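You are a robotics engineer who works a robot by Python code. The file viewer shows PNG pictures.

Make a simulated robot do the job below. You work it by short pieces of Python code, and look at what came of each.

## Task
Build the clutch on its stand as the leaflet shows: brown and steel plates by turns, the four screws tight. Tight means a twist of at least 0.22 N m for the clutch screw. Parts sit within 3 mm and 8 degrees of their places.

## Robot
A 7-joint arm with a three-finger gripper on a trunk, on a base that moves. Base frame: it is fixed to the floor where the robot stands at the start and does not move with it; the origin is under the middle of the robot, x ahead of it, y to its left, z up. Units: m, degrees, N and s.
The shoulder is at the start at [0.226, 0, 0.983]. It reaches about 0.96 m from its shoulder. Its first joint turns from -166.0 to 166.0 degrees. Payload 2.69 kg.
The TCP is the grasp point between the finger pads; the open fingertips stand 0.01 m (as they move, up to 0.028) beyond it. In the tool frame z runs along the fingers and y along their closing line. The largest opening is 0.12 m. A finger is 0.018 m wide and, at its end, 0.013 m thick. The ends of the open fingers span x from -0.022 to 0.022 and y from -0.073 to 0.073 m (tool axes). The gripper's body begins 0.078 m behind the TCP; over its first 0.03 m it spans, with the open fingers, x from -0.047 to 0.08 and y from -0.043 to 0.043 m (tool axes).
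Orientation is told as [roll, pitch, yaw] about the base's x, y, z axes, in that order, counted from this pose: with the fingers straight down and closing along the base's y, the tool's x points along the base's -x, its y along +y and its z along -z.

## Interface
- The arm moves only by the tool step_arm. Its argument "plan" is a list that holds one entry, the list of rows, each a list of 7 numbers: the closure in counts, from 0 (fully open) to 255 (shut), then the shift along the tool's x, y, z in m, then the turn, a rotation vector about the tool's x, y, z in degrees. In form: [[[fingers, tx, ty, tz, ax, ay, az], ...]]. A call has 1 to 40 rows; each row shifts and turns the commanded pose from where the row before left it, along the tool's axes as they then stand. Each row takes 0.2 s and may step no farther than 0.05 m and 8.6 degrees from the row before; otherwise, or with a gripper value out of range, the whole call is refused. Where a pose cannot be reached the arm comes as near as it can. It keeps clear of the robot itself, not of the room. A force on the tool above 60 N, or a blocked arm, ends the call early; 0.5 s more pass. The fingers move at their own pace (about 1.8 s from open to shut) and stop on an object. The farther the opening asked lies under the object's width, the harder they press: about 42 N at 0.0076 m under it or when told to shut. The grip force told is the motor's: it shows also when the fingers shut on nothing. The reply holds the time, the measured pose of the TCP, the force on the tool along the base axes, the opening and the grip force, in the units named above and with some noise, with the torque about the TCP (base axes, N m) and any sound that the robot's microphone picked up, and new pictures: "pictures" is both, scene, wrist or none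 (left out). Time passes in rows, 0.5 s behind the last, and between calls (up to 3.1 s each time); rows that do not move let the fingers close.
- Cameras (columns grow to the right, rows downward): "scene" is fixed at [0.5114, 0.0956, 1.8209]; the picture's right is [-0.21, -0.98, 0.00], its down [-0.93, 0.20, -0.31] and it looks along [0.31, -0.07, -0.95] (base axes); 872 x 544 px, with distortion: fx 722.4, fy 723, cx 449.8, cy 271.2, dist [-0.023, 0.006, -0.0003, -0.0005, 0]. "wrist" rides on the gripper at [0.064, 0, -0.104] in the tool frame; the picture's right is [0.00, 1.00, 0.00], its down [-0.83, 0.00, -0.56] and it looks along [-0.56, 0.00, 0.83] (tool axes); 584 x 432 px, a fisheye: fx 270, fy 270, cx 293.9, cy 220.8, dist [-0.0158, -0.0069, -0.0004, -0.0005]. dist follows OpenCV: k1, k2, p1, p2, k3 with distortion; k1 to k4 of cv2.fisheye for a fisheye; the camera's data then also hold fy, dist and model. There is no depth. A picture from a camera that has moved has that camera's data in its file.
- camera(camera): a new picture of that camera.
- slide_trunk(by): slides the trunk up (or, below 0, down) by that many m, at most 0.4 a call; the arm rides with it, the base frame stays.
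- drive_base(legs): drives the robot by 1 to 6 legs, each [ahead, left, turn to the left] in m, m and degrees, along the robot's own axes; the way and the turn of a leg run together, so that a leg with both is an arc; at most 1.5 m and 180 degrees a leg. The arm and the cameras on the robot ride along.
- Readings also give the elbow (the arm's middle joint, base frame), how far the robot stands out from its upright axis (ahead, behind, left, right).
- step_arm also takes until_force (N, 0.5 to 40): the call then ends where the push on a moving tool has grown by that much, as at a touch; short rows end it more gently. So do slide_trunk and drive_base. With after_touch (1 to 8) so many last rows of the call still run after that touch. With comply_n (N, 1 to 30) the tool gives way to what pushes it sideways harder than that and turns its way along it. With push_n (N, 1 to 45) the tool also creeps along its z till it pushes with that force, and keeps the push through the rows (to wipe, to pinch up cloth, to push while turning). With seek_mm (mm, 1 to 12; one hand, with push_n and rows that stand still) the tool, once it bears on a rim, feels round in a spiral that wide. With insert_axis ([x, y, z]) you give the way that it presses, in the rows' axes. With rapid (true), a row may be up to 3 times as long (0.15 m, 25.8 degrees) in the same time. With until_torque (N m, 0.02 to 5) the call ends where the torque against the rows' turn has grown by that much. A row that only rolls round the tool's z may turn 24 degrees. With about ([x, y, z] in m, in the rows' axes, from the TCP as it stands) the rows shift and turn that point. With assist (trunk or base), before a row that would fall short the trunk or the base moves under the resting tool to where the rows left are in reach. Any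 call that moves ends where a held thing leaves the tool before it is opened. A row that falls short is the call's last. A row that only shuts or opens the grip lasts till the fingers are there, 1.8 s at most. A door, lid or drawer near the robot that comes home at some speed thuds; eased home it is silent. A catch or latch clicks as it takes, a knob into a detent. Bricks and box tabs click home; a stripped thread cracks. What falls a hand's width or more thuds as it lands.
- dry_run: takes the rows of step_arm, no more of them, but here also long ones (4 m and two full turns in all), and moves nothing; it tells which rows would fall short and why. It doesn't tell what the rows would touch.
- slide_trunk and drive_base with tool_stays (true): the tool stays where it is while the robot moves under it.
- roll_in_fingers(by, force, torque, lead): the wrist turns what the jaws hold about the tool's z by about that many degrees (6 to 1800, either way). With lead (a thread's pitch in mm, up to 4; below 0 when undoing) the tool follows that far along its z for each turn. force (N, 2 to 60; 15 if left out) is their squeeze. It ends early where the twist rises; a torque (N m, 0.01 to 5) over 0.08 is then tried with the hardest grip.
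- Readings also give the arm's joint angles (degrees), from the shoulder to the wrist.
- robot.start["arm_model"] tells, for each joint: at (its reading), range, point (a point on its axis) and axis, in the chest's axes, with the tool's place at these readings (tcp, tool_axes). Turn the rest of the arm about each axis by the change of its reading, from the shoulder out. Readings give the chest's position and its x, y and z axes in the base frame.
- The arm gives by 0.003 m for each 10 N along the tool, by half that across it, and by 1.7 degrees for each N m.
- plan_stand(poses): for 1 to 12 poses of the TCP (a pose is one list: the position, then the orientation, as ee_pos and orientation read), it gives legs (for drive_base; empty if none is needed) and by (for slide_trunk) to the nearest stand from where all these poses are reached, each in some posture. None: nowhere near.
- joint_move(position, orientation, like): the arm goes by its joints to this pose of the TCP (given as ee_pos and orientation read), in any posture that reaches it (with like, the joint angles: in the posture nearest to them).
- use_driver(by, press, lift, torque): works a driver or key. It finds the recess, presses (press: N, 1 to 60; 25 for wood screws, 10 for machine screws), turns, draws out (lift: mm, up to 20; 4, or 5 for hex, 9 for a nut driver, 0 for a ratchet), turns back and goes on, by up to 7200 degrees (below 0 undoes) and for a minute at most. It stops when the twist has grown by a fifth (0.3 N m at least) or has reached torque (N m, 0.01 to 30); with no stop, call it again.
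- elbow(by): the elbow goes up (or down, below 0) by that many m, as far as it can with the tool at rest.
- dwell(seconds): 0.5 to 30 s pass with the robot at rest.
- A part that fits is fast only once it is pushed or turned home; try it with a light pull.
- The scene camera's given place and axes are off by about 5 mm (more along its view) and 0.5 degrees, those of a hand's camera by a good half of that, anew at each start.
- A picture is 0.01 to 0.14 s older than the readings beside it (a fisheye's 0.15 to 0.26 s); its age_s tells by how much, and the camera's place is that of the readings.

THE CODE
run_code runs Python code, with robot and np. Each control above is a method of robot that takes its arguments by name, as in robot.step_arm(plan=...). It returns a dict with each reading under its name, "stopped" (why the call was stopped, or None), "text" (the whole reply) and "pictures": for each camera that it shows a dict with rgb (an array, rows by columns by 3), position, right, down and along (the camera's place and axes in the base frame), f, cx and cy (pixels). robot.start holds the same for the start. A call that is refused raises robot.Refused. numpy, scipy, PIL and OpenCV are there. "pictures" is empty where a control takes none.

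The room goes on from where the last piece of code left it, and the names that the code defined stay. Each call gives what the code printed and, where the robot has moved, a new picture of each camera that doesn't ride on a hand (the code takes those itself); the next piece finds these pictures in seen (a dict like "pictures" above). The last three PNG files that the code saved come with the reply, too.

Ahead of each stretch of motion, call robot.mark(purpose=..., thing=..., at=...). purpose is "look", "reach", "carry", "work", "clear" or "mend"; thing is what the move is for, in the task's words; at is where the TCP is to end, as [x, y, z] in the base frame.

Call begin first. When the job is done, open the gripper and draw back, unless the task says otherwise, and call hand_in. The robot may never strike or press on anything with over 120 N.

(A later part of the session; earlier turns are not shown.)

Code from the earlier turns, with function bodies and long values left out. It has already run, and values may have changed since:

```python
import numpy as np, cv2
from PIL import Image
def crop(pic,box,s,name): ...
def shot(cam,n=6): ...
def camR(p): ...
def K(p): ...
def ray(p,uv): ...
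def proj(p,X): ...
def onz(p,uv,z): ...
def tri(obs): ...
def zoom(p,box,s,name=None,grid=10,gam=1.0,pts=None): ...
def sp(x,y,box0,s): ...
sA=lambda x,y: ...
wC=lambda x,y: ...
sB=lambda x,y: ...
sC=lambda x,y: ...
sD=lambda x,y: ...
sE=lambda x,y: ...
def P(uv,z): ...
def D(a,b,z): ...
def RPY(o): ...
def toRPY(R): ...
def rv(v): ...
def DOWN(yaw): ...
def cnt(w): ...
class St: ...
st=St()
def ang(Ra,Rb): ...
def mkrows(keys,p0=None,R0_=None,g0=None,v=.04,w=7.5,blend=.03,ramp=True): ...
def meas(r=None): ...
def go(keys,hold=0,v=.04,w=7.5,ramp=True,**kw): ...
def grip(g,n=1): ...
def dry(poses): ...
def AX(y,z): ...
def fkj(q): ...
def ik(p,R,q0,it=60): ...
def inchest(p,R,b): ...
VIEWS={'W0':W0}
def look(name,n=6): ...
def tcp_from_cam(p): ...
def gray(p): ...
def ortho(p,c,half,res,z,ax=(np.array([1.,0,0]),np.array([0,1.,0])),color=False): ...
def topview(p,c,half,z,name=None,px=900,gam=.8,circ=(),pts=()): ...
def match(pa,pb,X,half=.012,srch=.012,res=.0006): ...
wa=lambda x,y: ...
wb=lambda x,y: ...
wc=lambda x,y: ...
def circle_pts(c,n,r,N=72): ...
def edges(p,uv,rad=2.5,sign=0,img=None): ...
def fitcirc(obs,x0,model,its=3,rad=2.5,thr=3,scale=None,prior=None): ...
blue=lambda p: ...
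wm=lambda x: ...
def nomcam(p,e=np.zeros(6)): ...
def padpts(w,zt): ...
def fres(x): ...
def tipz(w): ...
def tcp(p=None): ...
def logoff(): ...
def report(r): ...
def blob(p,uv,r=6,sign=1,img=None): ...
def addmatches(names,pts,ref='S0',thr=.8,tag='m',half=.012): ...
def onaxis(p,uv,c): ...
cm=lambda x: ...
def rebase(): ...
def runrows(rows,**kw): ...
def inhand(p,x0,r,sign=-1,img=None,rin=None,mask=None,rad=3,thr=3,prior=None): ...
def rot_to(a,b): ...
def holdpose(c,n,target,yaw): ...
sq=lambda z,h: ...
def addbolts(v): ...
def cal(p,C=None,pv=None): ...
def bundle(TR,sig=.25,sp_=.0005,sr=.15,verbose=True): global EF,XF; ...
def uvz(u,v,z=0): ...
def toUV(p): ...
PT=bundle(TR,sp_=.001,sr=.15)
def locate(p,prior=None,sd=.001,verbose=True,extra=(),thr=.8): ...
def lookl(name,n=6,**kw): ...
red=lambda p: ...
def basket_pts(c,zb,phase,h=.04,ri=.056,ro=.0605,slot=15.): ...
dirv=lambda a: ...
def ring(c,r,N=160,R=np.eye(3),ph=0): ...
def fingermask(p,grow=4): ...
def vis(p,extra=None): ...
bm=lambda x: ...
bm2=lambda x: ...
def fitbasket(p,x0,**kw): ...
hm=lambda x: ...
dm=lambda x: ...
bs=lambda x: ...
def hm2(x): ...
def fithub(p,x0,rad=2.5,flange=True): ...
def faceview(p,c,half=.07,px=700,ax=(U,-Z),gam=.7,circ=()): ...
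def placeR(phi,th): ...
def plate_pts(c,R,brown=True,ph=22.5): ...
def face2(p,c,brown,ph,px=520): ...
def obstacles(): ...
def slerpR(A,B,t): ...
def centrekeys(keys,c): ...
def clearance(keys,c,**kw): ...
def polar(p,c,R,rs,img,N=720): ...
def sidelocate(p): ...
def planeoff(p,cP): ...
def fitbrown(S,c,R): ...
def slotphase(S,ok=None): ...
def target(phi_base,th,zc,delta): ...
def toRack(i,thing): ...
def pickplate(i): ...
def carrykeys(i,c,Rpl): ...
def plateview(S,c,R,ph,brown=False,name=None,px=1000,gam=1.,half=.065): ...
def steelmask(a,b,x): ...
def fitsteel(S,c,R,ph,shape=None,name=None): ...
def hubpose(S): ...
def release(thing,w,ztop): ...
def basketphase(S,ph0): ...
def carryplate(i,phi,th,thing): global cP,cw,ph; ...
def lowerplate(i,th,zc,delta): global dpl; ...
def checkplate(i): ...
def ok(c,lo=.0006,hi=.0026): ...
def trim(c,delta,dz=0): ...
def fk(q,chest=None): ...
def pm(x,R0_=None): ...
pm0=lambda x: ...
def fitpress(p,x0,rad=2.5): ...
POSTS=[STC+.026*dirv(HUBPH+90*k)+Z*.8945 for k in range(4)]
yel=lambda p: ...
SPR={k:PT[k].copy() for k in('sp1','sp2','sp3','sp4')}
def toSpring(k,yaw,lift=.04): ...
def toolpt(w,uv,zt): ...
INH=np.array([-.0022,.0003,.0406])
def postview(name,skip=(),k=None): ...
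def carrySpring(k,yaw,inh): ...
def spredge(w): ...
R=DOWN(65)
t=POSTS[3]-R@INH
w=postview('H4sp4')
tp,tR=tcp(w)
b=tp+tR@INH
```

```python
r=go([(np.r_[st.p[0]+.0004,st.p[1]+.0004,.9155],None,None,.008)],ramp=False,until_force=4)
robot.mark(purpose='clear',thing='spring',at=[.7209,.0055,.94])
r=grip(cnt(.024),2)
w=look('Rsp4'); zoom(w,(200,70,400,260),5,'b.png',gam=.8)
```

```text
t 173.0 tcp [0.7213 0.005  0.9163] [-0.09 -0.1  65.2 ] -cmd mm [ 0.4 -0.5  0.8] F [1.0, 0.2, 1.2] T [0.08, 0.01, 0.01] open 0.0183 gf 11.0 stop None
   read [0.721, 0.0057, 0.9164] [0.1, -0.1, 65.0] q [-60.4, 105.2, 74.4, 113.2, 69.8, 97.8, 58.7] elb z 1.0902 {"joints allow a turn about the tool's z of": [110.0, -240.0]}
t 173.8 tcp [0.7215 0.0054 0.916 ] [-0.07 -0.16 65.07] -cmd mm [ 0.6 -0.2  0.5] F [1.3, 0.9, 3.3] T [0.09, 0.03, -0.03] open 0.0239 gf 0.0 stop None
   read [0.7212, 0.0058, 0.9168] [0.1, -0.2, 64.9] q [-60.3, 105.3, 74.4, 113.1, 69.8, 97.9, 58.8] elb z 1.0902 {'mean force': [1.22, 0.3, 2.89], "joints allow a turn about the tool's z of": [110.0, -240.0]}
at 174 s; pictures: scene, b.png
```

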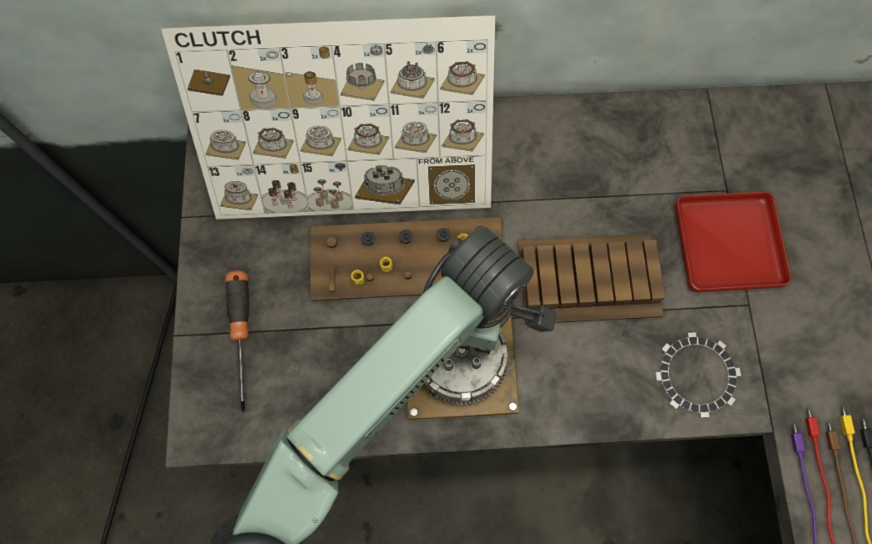

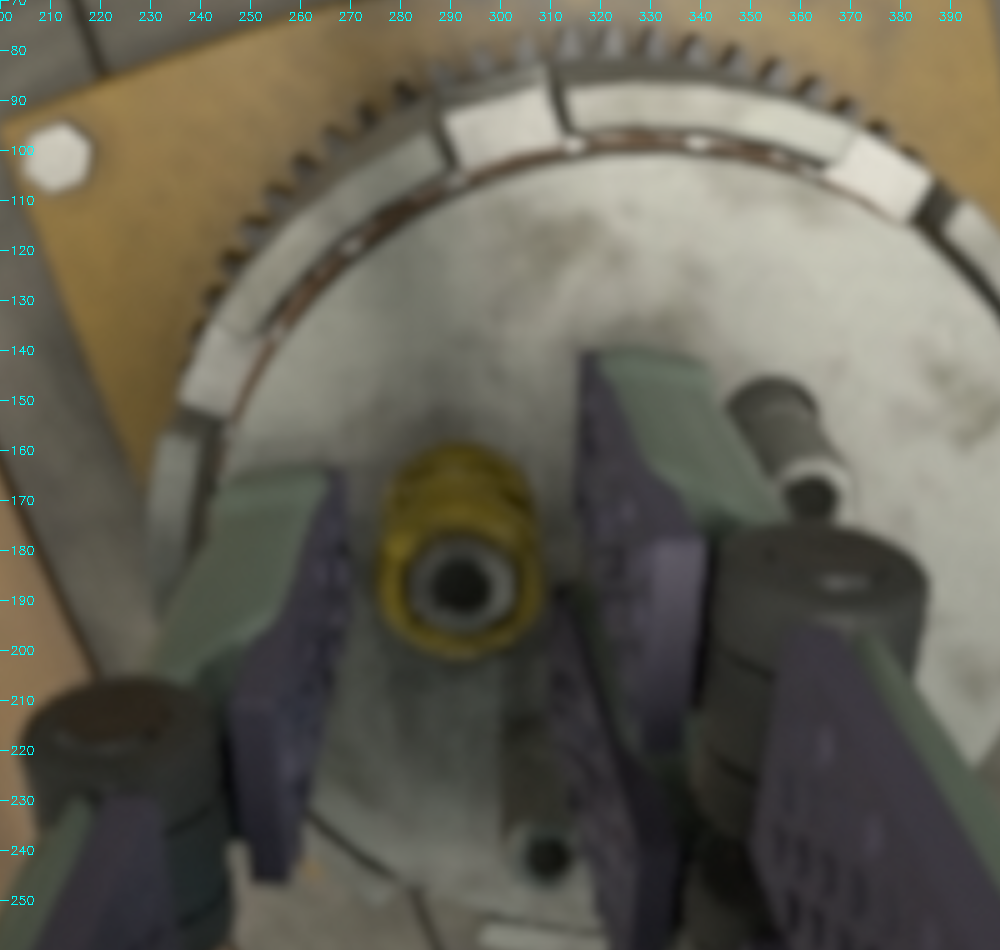

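```python
print({k:PT[k] for k in('sc1','sc2','sc3','sc4')},SPR)
w=toSpring('sp3',81)
Image.fromarray(w['rgb']).resize((1168,864),Image.BICUBIC).save('b.png')
```

```text
{'sc1': array([0.9155, 0.1234, 0.8191]), 'sc2': array([0.9068, 0.068 , 0.8188]), 'sc3': array([0.8983, 0.0124, 0.8192]), 'sc4': array([ 0.889 , -0.0432,  0.82  ])} {'sp1': array([0.8582, 0.149 , 0.8254]), 'sp2': array([0.8693, 0.1046, 0.8247]), 'sp3': array([ 0.8811, -0.0144,  0.8254]), 'sp4': array([ 0.8464, -0.0285,  0.8245])}
t 175.7 tcp [ 0.8809 -0.0165  0.865 ] [ 0.42  0.23 80.85] -cmd mm [-0.2 -2.1 -1. ] F [-0.9, -0.3, 0.3] T [0.04, -0.02, 0.05] open 0.0281 gf 0.1 stop None
   read [0.8811, -0.0147, 0.8655] [0.5, 0.2, 80.8] q [-39.2, 102.4, 87.7, 79.6, 77.7, 94.8, 58.1] elb z 1.0651 {"joints allow a turn about the tool's z of": [110.0, -240.0]}
  locate n 2 inl 2 med 0.08 shift mm [-0.7  1.5  0.2] [ 0.04  0.04 -0.02] sd [0.51 0.3  0.68]
  vis tcp [ 0.8801 -0.0149  0.8652] [ 0.46  0.2  80.83]
at 176 s; pictures: scene, a.png, b.png
```

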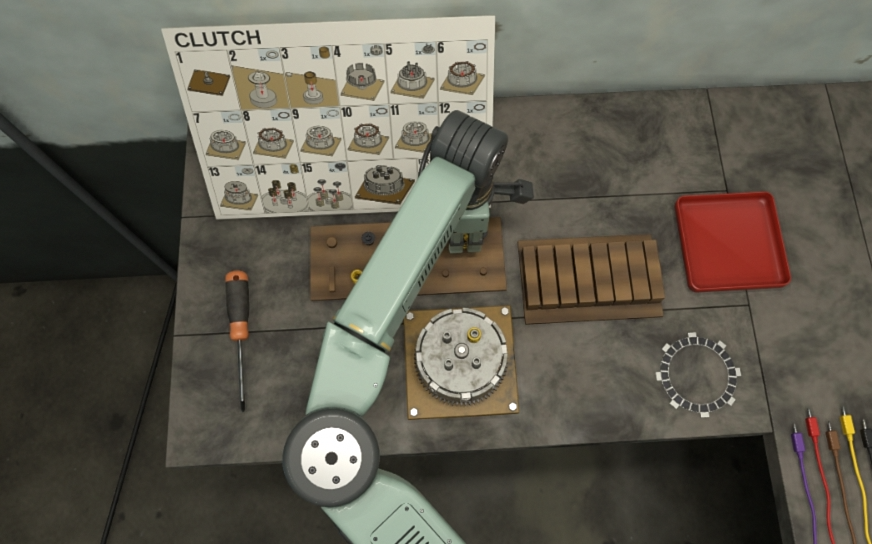

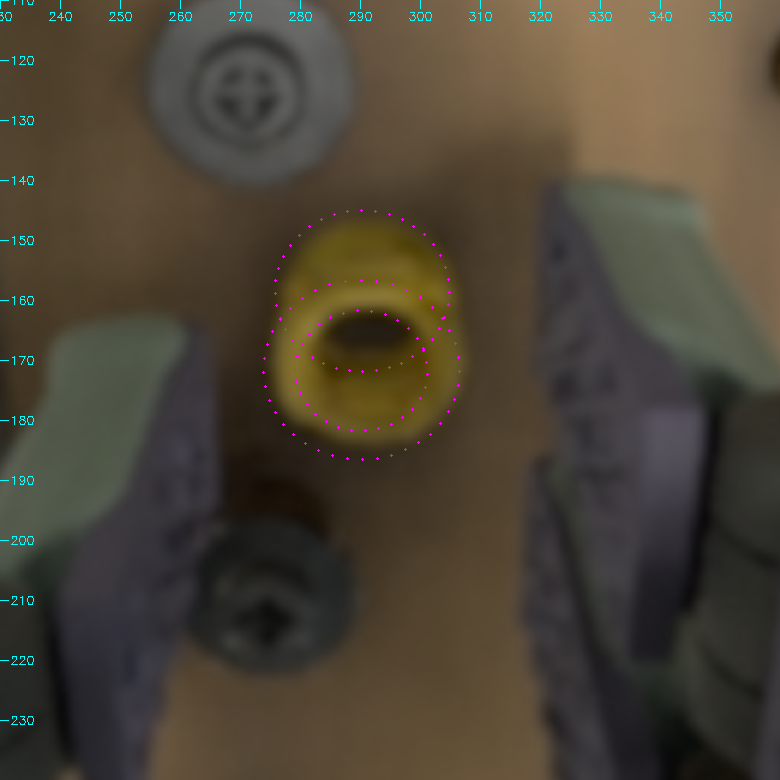

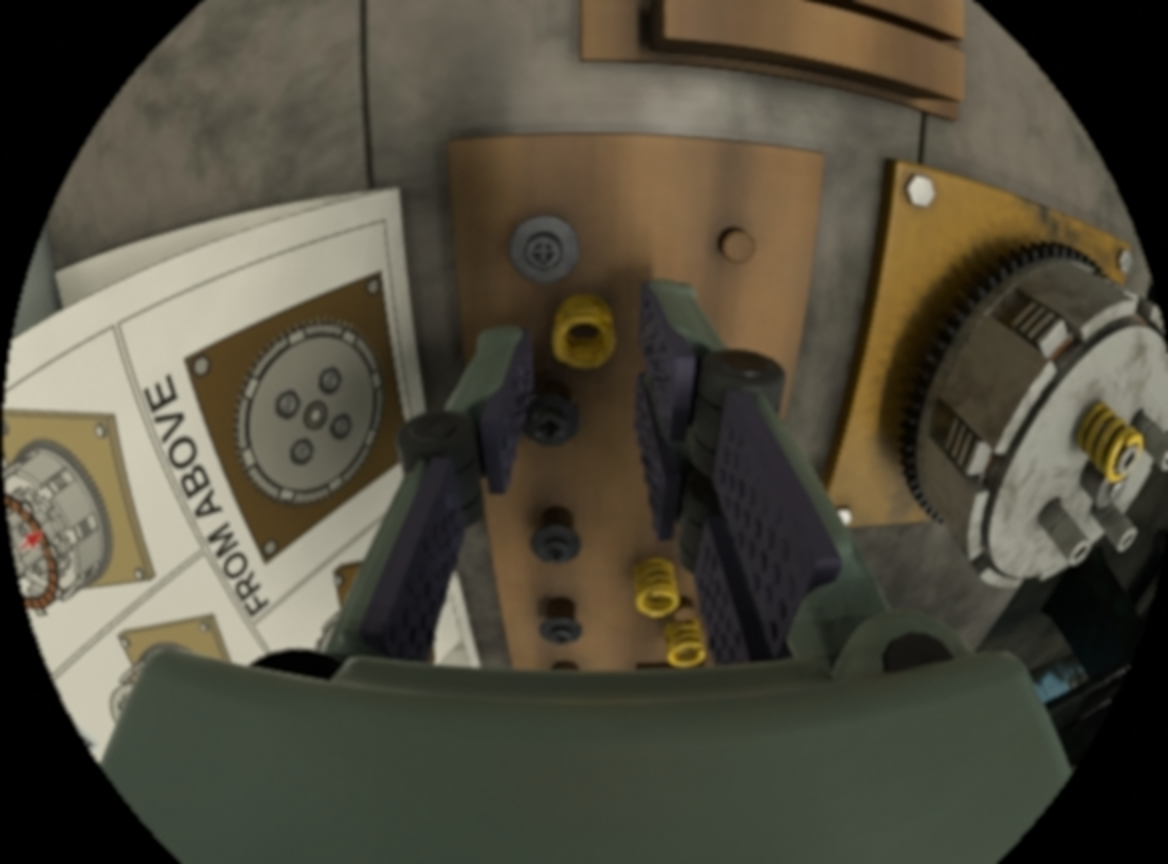

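```python
def gripSpring(k,uv,yaw,z=.8445):
    w=VIEWS['W'+k]; c=onz(cal(w),[uv],.8245)[0]; print(c); SPR[k]=c
    r=go([(np.r_[(c-DOWN(yaw)[:,1]*.0003)[:2],z],DOWN(yaw),None,.02)],ramp=False,until_force=6)
    r=grip(cnt(.0145),2)
    w=lookl('G'+k); tp,tR=tcp(w); e=spredge(w)
    lo=toolpt(w,[(293,e[1])],tp[2]-.8235)[0]; up=toolpt(w,[(293,e[0])],tp[2]-.8045)[0]
    print(e,'x from lower',lo[0]*1e3+9.0,'from upper',up[0]*1e3-9.0)
    inh=np.array([(lo[0]+up[0])/2,.0003,tp[2]-.8035]); print('inh',inh); zoom(w,(230,110,360,240),6,'a.png',gam=.7,pts=proj(cal(w),np.vstack([ring(tp+tR@inh+[0,0,.02],.0091,40),ring(tp+tR@inh,.0091,40)])))
    return inh
INH=gripSpring('sp3',(291.6,169.8),81)
```

```text
[ 0.8801 -0.0152  0.8245]
t 176.9 tcp [ 0.8821 -0.0147  0.846 ] [-0.19 -0.24 80.97] -cmd mm [1.7 0.6 1.5] F [-0.2, -1.1, 0.8] T [0.03, -0.02, -0.02] open 0.0281 gf 0.0 stop None
   read [0.8819, -0.0147, 0.8446] [-0.1, -0.1, 80.8] q [-39.7, 101.1, 89.0, 81.2, 79.4, 92.7, 57.3] elb z 1.0561 {"joints allow a turn about the tool's z of": [110.0, -240.0]}
t 177.9 tcp [ 0.8821 -0.0148  0.846 ] [-0.2  -0.24 80.96] -cmd mm [1.7 0.5 1.5] F [-0.3, -0.3, 0.2] T [0.0, 0.01, 0.0] open 0.0175 gf 10.9 stop None
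   read [0.8819, -0.0148, 0.8447] [-0.1, -0.1, 80.8] q [-39.7, 101.1, 89.0, 81.2, 79.4, 92.7, 57.3] elb z 1.0561 {'mean force': [-0.11, -0.37, -0.2], "joints allow a turn about the tool's z of": [110.0, -240.0]}
  locate n 6 inl 4 med 0.03 shift mm [ 0.1 -0.  -1.7] [-0.01 -0.01 -0.03] sd [0.3  0.25 0.32]
  vis tcp [ 0.8822 -0.0149  0.8443] [-0.22 -0.23 80.94]
(np.float32(157.53871), np.float32(202.0535)) x from lower -0.8727263451208955 from upper -0.9029683652736971
inh [-0.0009  0.0003  0.0408]
at 178 s; pictures: scene, a.png
```

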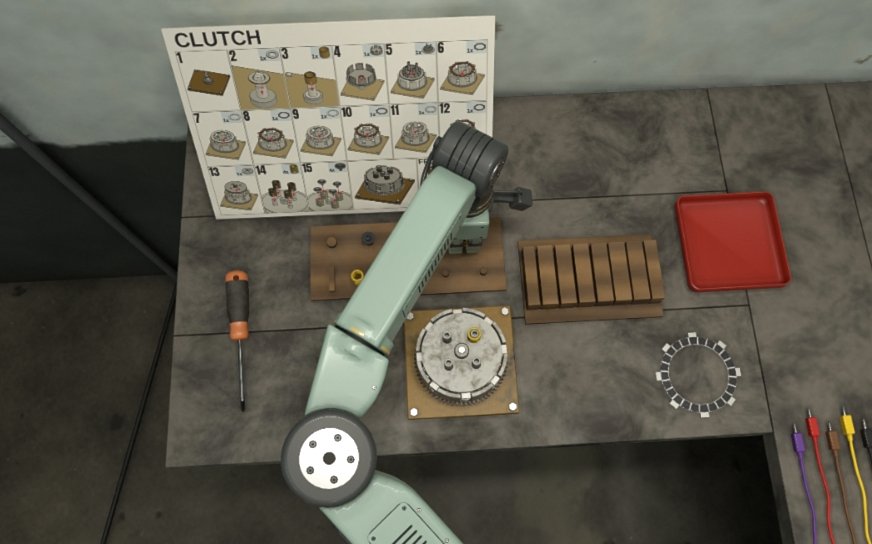

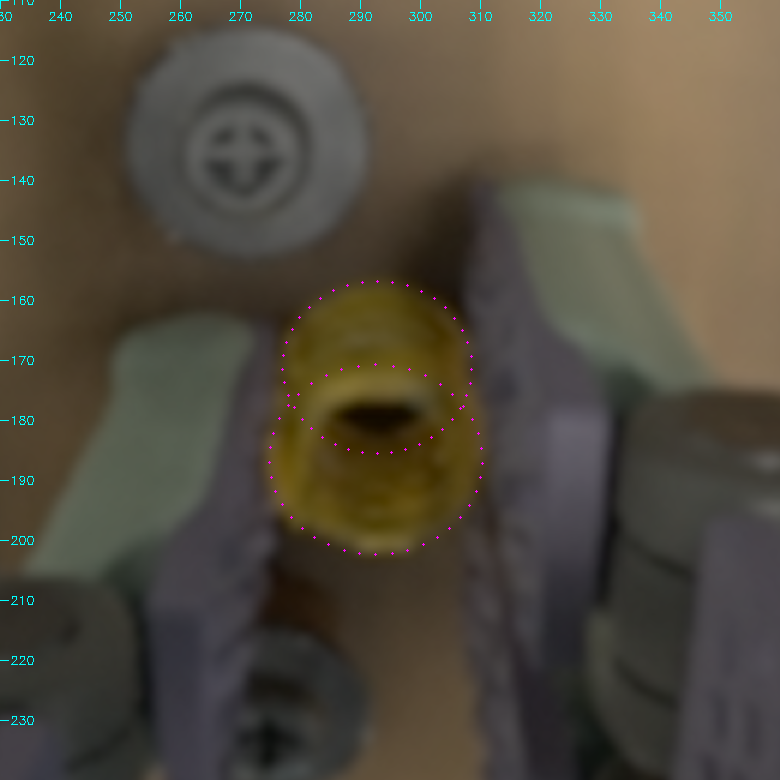

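```python
def postlocate(name,skip=()):
    w=look(name); pf=fk(st.r['joint angles'],np.array([.196,0,.982]))[0]; p0=tcp(w)[0]
    pr=.5*(pf+[.0003,-.0005,0]-p0)
    locate(w,prior=pr,sd=.0009,verbose=False); fm=fingermask(w,2); ex=[]
    for k,q in enumerate(POSTS):
        if k in skip: continue
        u=proj(cal(w),q)[0]; rr=.0042/np.linalg.norm(q-cal(w)['position'])*270
        ru=proj(cal(w),ring(q,.0045,16)).round().astype(int)
        if fm[np.clip(ru[:,1],0,431),np.clip(ru[:,0],0,583)].any(): continue
        b=blob(w,u,rr,-1); print('   post',k,(np.array(b)-u).round(2))
        if np.hypot(*(np.array(b)-u))<3.5: ex+=[(q,b)]*2
    locate(w,prior=pr,sd=.0009,extra=ex); st.p,st.R=tcp(w); print('  vis tcp',st.p,toRPY(st.R).round(2)); return w
def showSpring(name,k,skip=()):
    w=postlocate(name,(k,)+tuple(skip)); tp,tR=tcp(w); b=tp+tR@INH; print('spring bottom',b,'err mm',(b-POSTS[k])*1e3, spredge(w))
    zoom(w,(200,70,400,260),5,'a.png',gam=.8,pts=proj(cal(w),np.vstack([ring(q,.005,24) for q in POSTS]+[ring(b,.00915,40),ring(POSTS[k]-[0,0,.0225],.005,24)]))); return w,b-POSTS[k]
def carrySpring(k,yaw,inh):
    R=DOWN(yaw); tgt=POSTS[k]+[0,0,.004]-R@inh; a=st.p; d=tgt-a
    robot.mark(purpose='carry',thing='spring',at=[round(float(v),4) for v in tgt-[0,0,.02]])
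    r=go([(a+[0,0,.035],None,None,.025),(np.r_[(a+d*.35)[:2],tgt[2]+.01],slerpR(st.R,R,.45),None),(np.r_[(a+d*.96)[:2],tgt[2]+.014],R,None),(tgt,None,None,.01)],hold=1)
    return tgt
carrySpring(2,120,INH); w,e=showSpring('Hsp3',2)
```

```text
t 180.4 tcp [0.6856 0.0118 0.9391] [  0.05   0.13 119.78] -cmd mm [-0.8 -0.4 -0.1] F [0.1, 0.3, 0.5] T [0.02, -0.03, 0.02] open 0.0172 gf 9.8 stop None
   read [0.6858, 0.0137, 0.9385] [0.0, 0.2, 119.7] q [-66.1, 109.6, 71.3, 117.9, 63.8, 96.2, 3.8] elb z 1.1201 {"joints allow a turn about the tool's z of": [170.0, -60.0]}
   post 0 [ 0.25 -1.03]
   post 3 [ 0.07 -0.41]
  locate n 19 inl 17 med 0.3 shift mm [ 1.4 -0.5  1.6] [-0.02 -0.11  0.07] sd [0.19 0.16 0.26]
  vis tcp [0.6871 0.0112 0.9407] [ -0.04   0.2  119.85]
spring bottom [0.6865 0.0118 0.8999] err mm [ 0.8284 -1.1333  5.4151] (np.float32(157.32675), np.float32(200.33673))
at 180 s; pictures: scene, a.png
```

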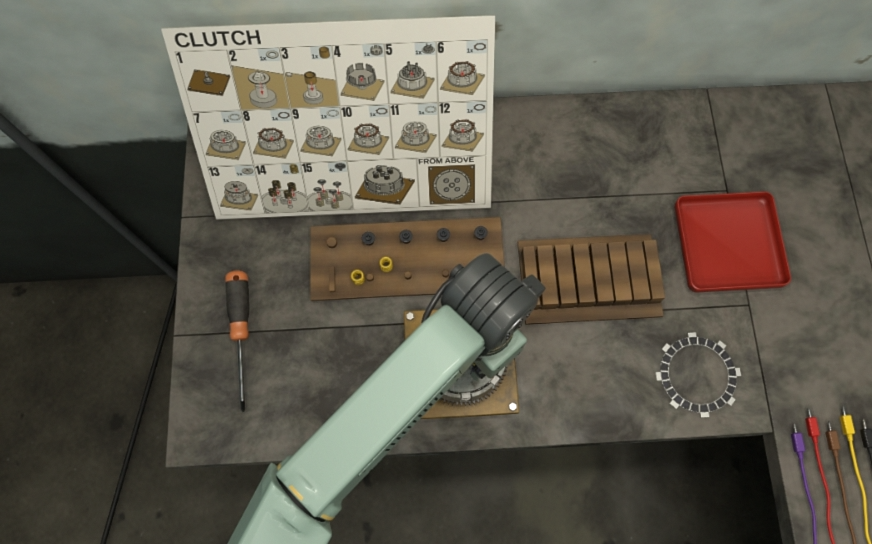

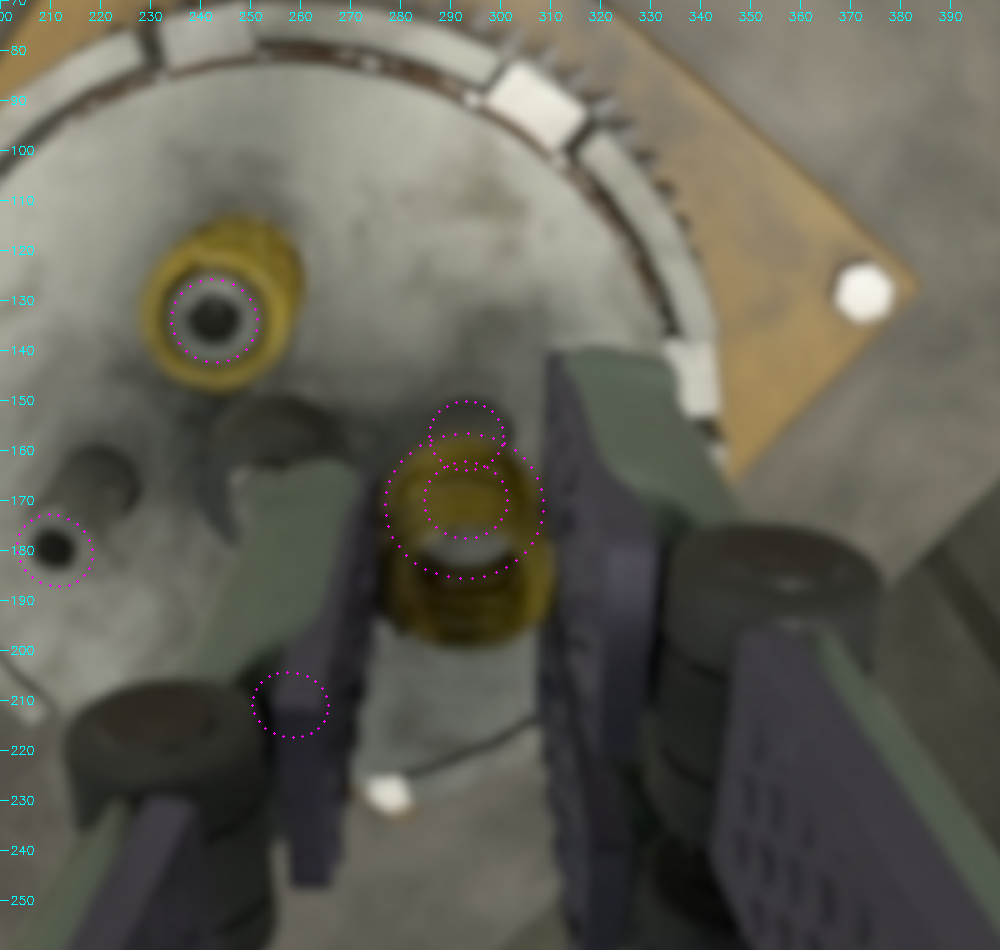

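```python
INH[0]=-.0007
def lowerSpring(k,yaw,zend=.9185,dz=.002):
    R=DOWN(yaw); t=POSTS[k]-R@INH
    return go([(np.r_[t[:2],st.p[2]-dz],R,None,.003),(np.r_[t[:2],zend],R,None,.005)],ramp=False,hold=0,until_force=3)
r=lowerSpring(2,120); w,e=showSpring('H2sp3',2)
```

```text
t 182.2 tcp [0.6847 0.0135 0.9185] [ -0.09   0.27 120.34] -cmd mm [-1.6  1.1 -0. ] F [1.1, 0.4, -0.9] T [-0.02, -0.01, -0.02] open 0.0172 gf 10.3 stop stopped in row 5: the force on the tool changed by as much as was asked; the commanded pose now lies on the row's line, as far along as the tool got
   read [0.6842, 0.0127, 0.9181] [0.0, 0.2, 120.1] q [-66.5, 108.3, 73.4, 119.8, 65.9, 94.4, 2.9] elb z 1.1089 {"joints allow a turn about the tool's z of": [170.0, -70.0], 'stopped in row 5': "the force on the tool changed by as much as was asked; the commanded pose now lies on the row's line, as far along as the tool got"}
   post 0 [0.28 0.19]
   post 3 [0.7 0.2]
  locate n 32 inl 27 med 0.25 shift mm [ 0.6 -0.2 -0.3] [-0.04  0.08  0.01] sd [0.14 0.11 0.18]
  vis tcp [0.6851 0.0132 0.9182] [  0.     0.27 120.35]
spring bottom [0.6846 0.0135 0.8774] err mm [ -1.0315   0.6396 -17.1383] (np.float32(157.36322), np.float32(200.5261))
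at 182 s; pictures: scene, a.png
```

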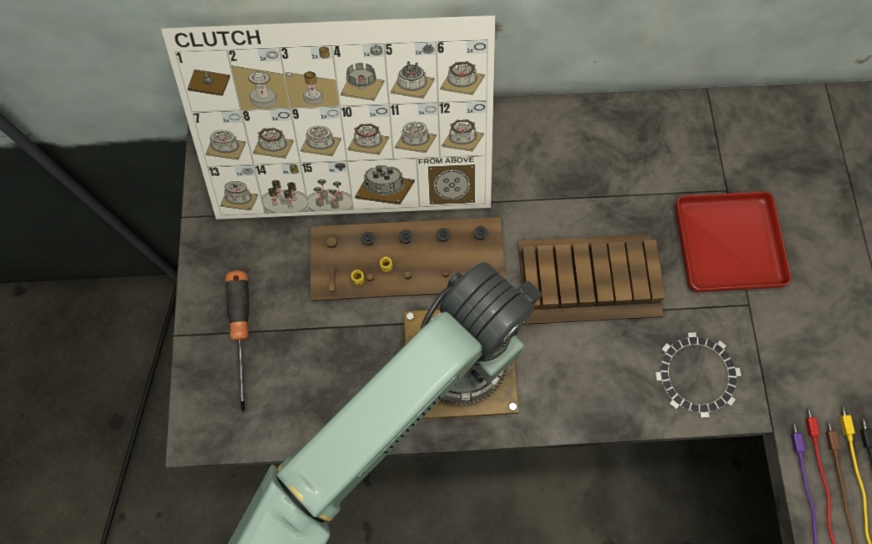

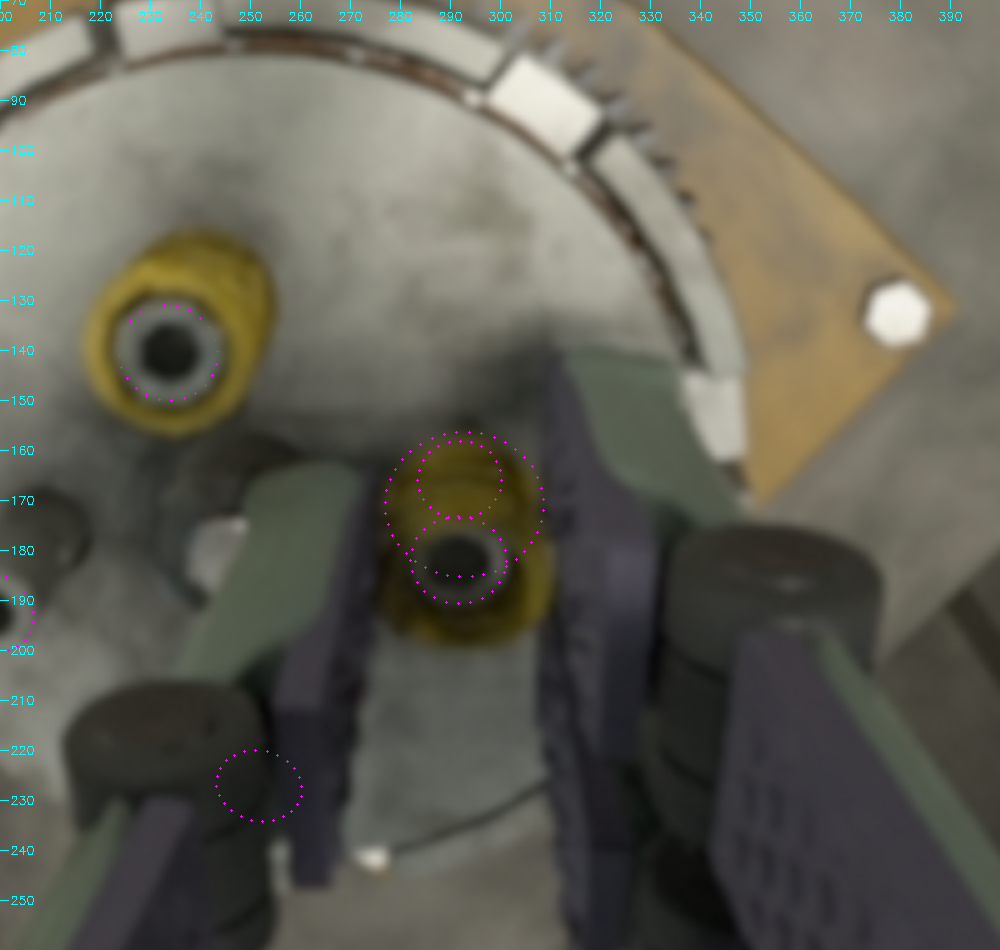

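```python
robot.mark(purpose='clear',thing='spring',at=[.685,.013,.935])
r=grip(cnt(.023),2)
w=toSpring('sp1',75)
Image.fromarray(w['rgb']).resize((1168,864),Image.BICUBIC).save('b.png')
```

```text
t 183.0 tcp [0.6842 0.0136 0.919 ] [ -0.09   0.26 120.34] -cmd mm [-1.   0.4  0.8] F [0.0, 0.2, -0.3] T [-0.03, 0.01, 0.0] open 0.023 gf 0.0 stop None
   read [0.6837, 0.0128, 0.9186] [0.0, 0.2, 120.1] q [-66.5, 108.3, 73.3, 119.8, 65.8, 94.4, 2.9] elb z 1.1118 {'mean force': [0.34, -0.09, -0.02], "joints allow a turn about the tool's z of": [170.0, -70.0]}
t 185.9 tcp [0.859  0.1473 0.8654] [ 0.16 -0.   74.88] -cmd mm [ 0.9 -1.7 -0.6] F [0.1, -0.3, -0.2] T [-0.05, 0.03, 0.02] open 0.0297 gf 0.0 stop None
   read [0.8588, 0.1487, 0.8663] [0.2, 0.1, 74.8] q [-55.7, 98.9, 83.3, 80.8, 82.2, 98.2, 79.1] elb z 1.0476 {"joints allow a turn about the tool's z of": [90.0, -260.0]}
  locate n 22 inl 22 med 0.25 shift mm [0.2 1.3 1.9] [ 0.02  0.09 -0.05] sd [0.24 0.22 0.21]
  vis tcp [0.8591 0.1487 0.8673] [ 0.25 -0.   74.84]
at 186 s; pictures: scene, a.png, b.png
```

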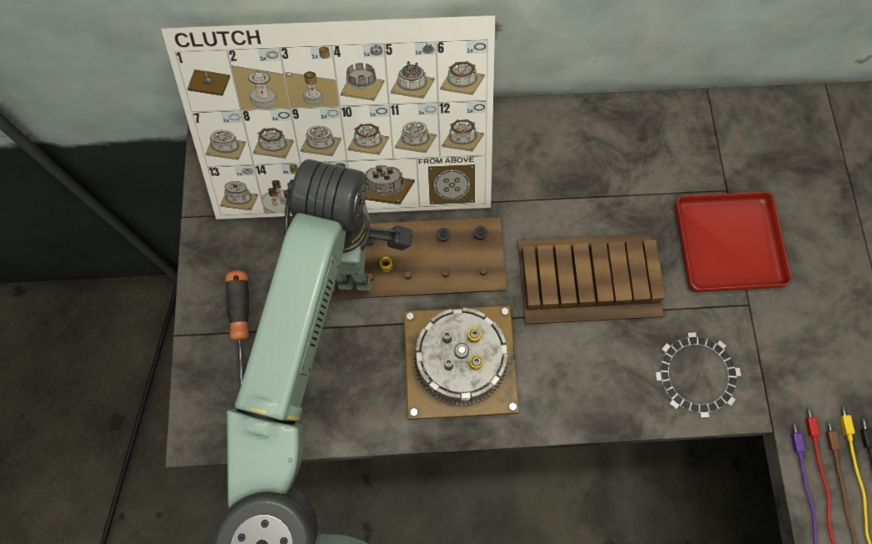

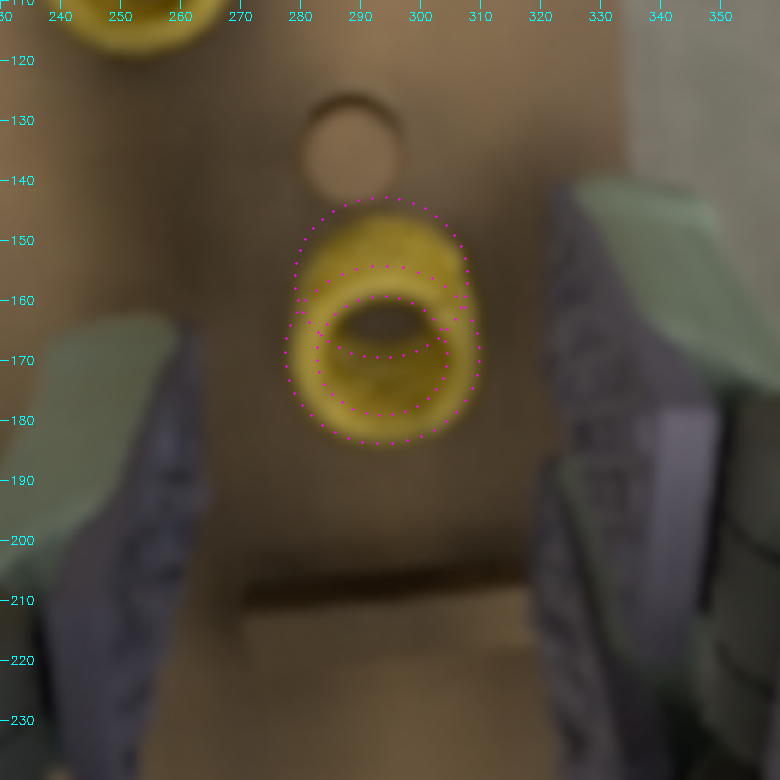

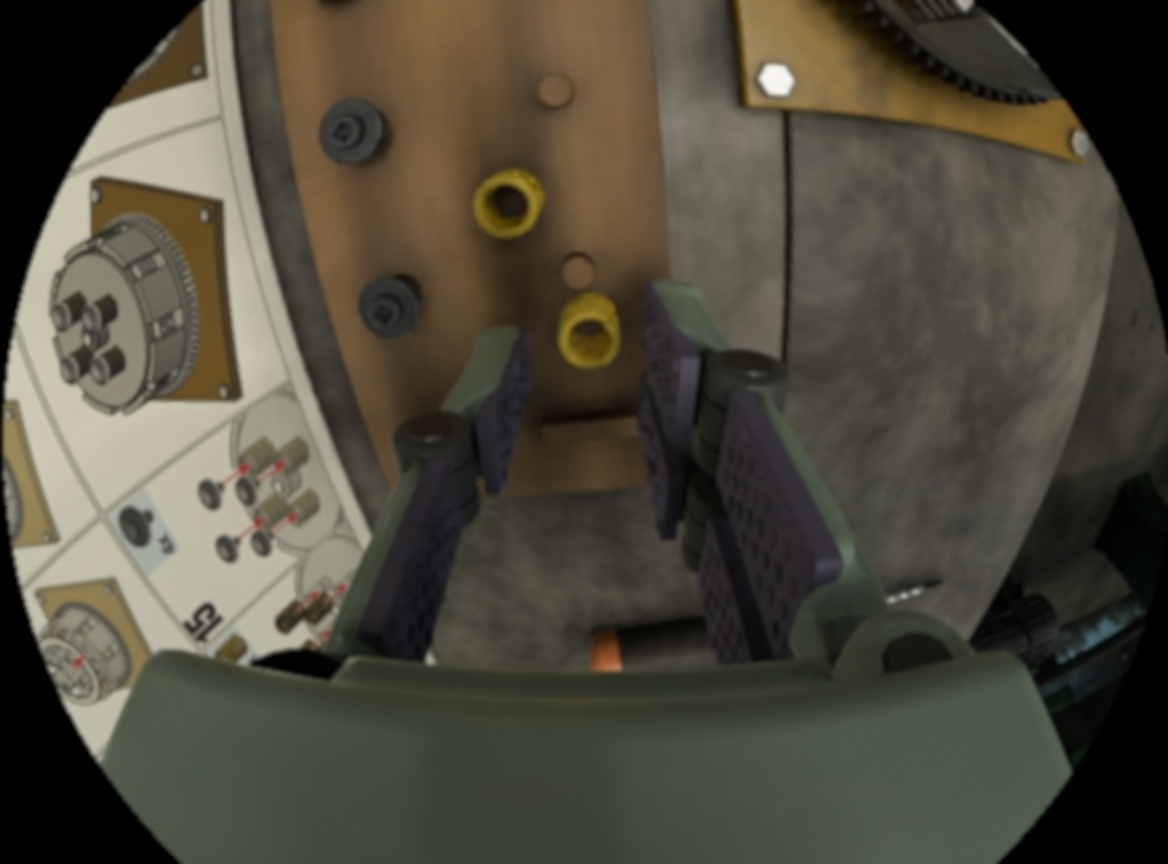

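```python
tp,tR=tcp(w); q=toolpt(w,[(316,204.5)],tp[2]-.8035)[0]; print('block foot in tool mm',q*1e3)
if q[0]<-.026:
    INH=gripSpring('sp1',(294.2,169.6),75)
```

```text
block foot in tool mm [-36.4733  16.9269  63.772 ]
[0.858  0.1495 0.8245]
t 187.2 tcp [0.8589 0.1479 0.8451] [ 0.23 -0.08 74.92] -cmd mm [ 0.6 -1.6  0.6] F [1.0, 0.1, -0.3] T [0.0, 0.0, -0.02] open 0.0297 gf 0.1 stop None
   read [0.8582, 0.1494, 0.844] [0.2, 0.0, 74.8] q [-56.3, 97.2, 84.7, 82.2, 83.5, 96.5, 78.6] elb z 1.0349 {"joints allow a turn about the tool's z of": [90.0, -260.0]}
t 188.3 tcp [0.8588 0.148  0.845 ] [ 0.23 -0.09 74.92] -cmd mm [ 0.5 -1.5  0.5] F [0.9, -0.4, 0.3] T [0.02, -0.01, 0.0] open 0.0173 gf 11.8 stop None
   read [0.8581, 0.1495, 0.844] [0.2, 0.0, 74.8] q [-56.3, 97.2, 84.7, 82.2, 83.5, 96.4, 78.6] elb z 1.0349 {'mean force': [-0.14, 0.45, 0.23], "joints allow a turn about the tool's z of": [90.0, -260.0]}
  locate n 25 inl 23 med 0.15 shift mm [-0.5  1.1 -1.6] [-0.03  0.05 -0.06] sd [0.19 0.17 0.2 ]
  vis tcp [0.8583 0.149  0.8434] [ 0.27 -0.05 74.86]
(np.float32(159.36539), np.float32(204.23569)) x from lower -1.6764561391068238 from upper -1.6626236459141284
inh [-0.0017  0.0003  0.0399]
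at 188 s; pictures: scene, a.png
```

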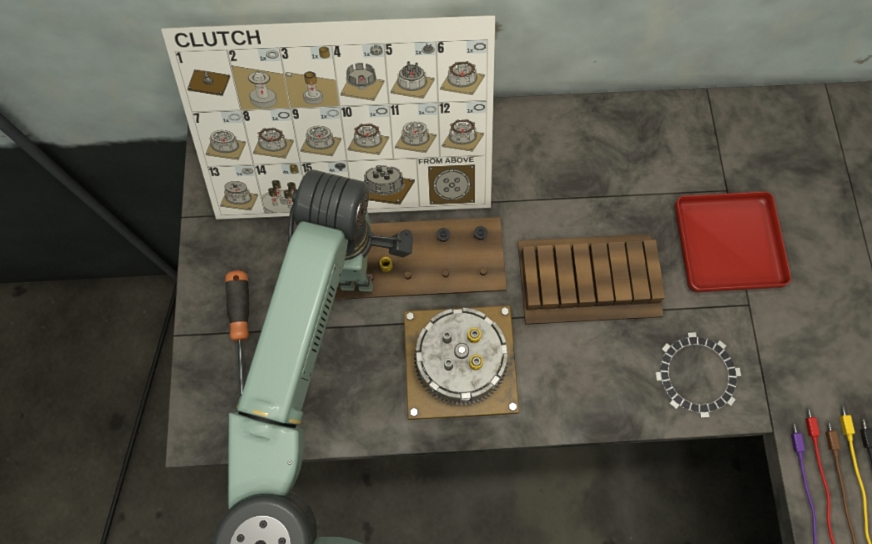

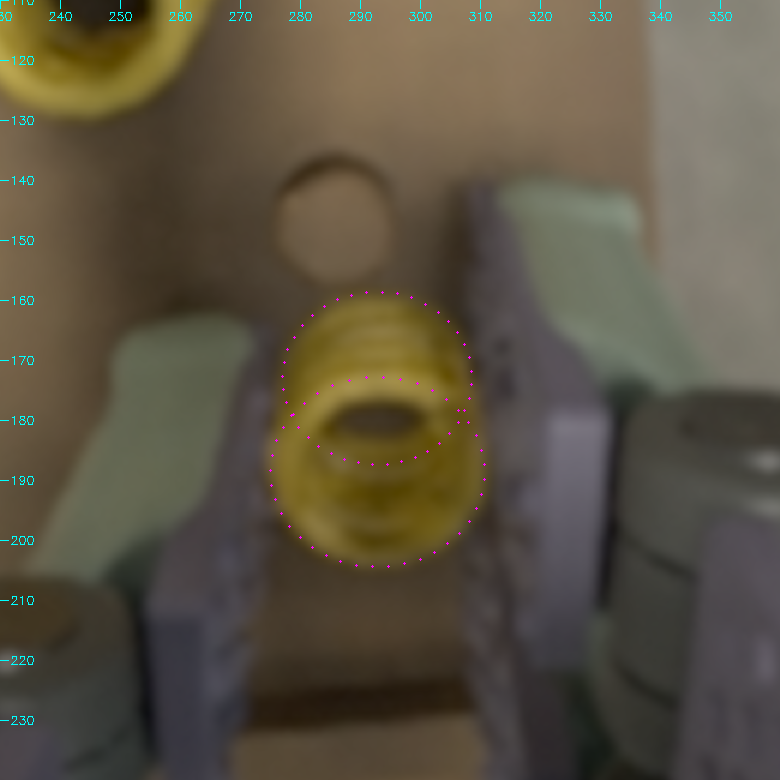

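```python
carrySpring(1,40,INH); w,e=showSpring('Hsp1',1)
```

```text
t 191.0 tcp [0.6902 0.0476 0.9371] [-0.1  -0.1  40.14] -cmd mm [ 0.1 -0.3 -1.3] F [1.0, -0.1, 0.2] T [0.02, 0.0, -0.02] open 0.0173 gf 12.0 stop None
   read [0.6881, 0.0495, 0.9373] [0.0, -0.2, 40.0] q [-69.0, 105.4, 69.7, 116.8, 66.9, 100.3, 87.3] elb z 1.093 {"joints allow a turn about the tool's z of": [90.0, -80.0]}
   post 2 [-0.48  1.24]
   post 3 [-0.12  0.  ]
  locate n 24 inl 20 med 0.24 shift mm [-0.5  1.3  0.5] [ 0.06 -0.02 -0.02] sd [0.23 0.15 0.22]
  vis tcp [0.6898 0.049  0.9376] [-0.07 -0.16 40.13]
spring bottom [0.691  0.0503 0.8977] err mm [-0.1699  1.1072  3.2394] (np.float32(159.3068), np.float32(203.63293))
at 191 s; pictures: scene, a.png
```

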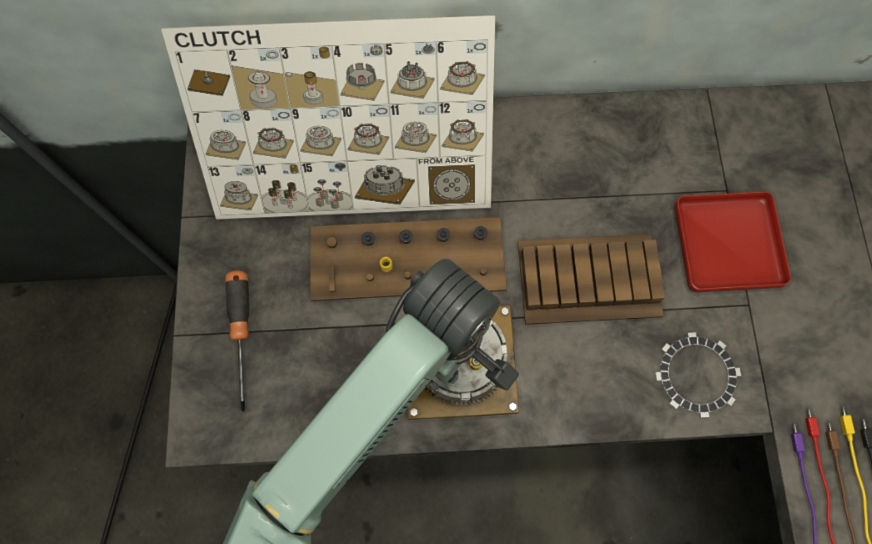

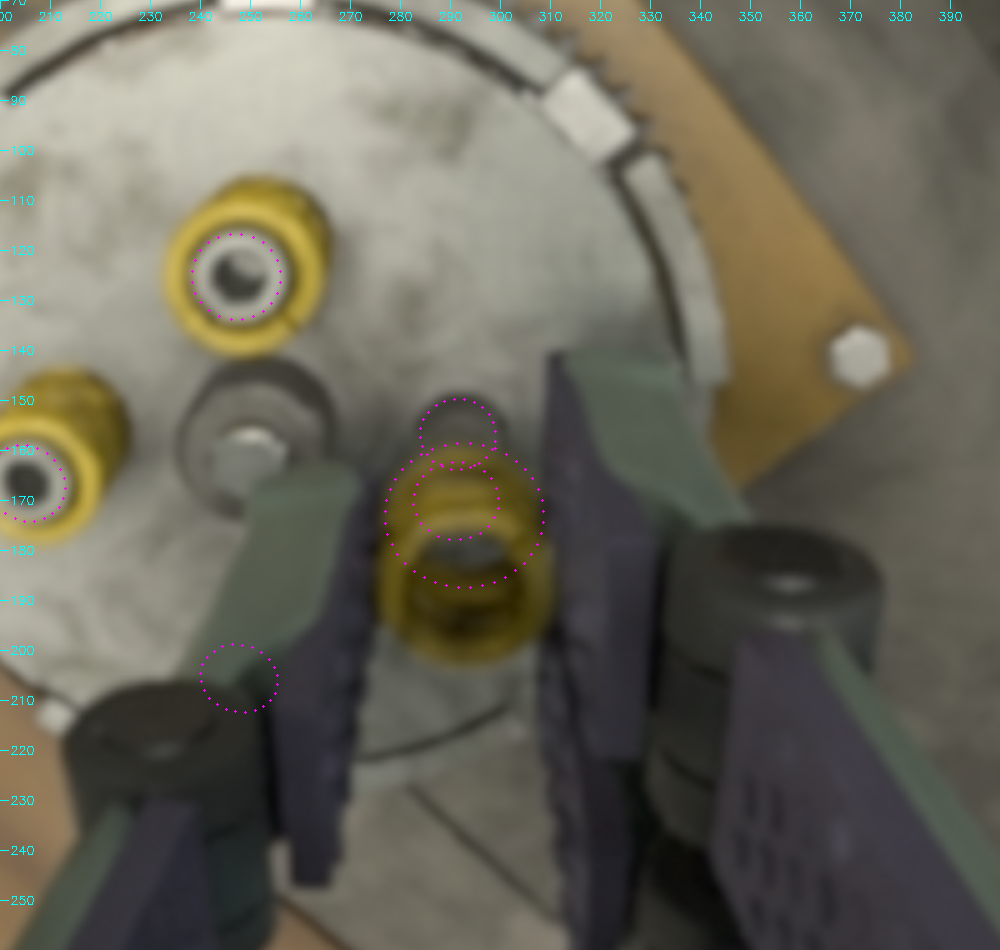

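```python
r=lowerSpring(1,40,dz=.001); w,e=showSpring('H2sp1',1,skip=(2,))
```

```text
t 192.2 tcp [0.6897 0.0484 0.9306] [-0.07 -0.14 40.15] -cmd mm [-0.4  0.5 12.1] F [0.8, 0.9, -0.5] T [-0.02, 0.03, 0.01] open 0.0173 gf 12.1 stop stopped in row 3: the force on the tool changed by as much as was asked; the commanded pose now lies on the row's line, as far along as the tool got
   read [0.6903, 0.0488, 0.9316] [0.0, -0.2, 40.0] q [-68.9, 105.0, 70.3, 117.2, 67.5, 99.9, 87.1] elb z 1.0899 {"joints allow a turn about the tool's z of": [90.0, -80.0], 'stopped in row 3': "the force on the tool changed by as much as was asked; the commanded pose now lies on the row's line, as far along as the tool got"}
   post 3 [ 0.09 -0.31]
  locate n 18 inl 18 med 0.11 shift mm [ 1.1 -0.4  1. ] [0.04 0.03 0.  ] sd [0.27 0.17 0.21]
  vis tcp [0.6908 0.0481 0.9317] [-0.02 -0.14 40.15]
spring bottom [0.6919 0.0495 0.8918] err mm [ 0.7496  0.2251 -2.6813] (np.float32(159.30496), np.float32(203.73508))
at 192 s; pictures: scene, a.png
```

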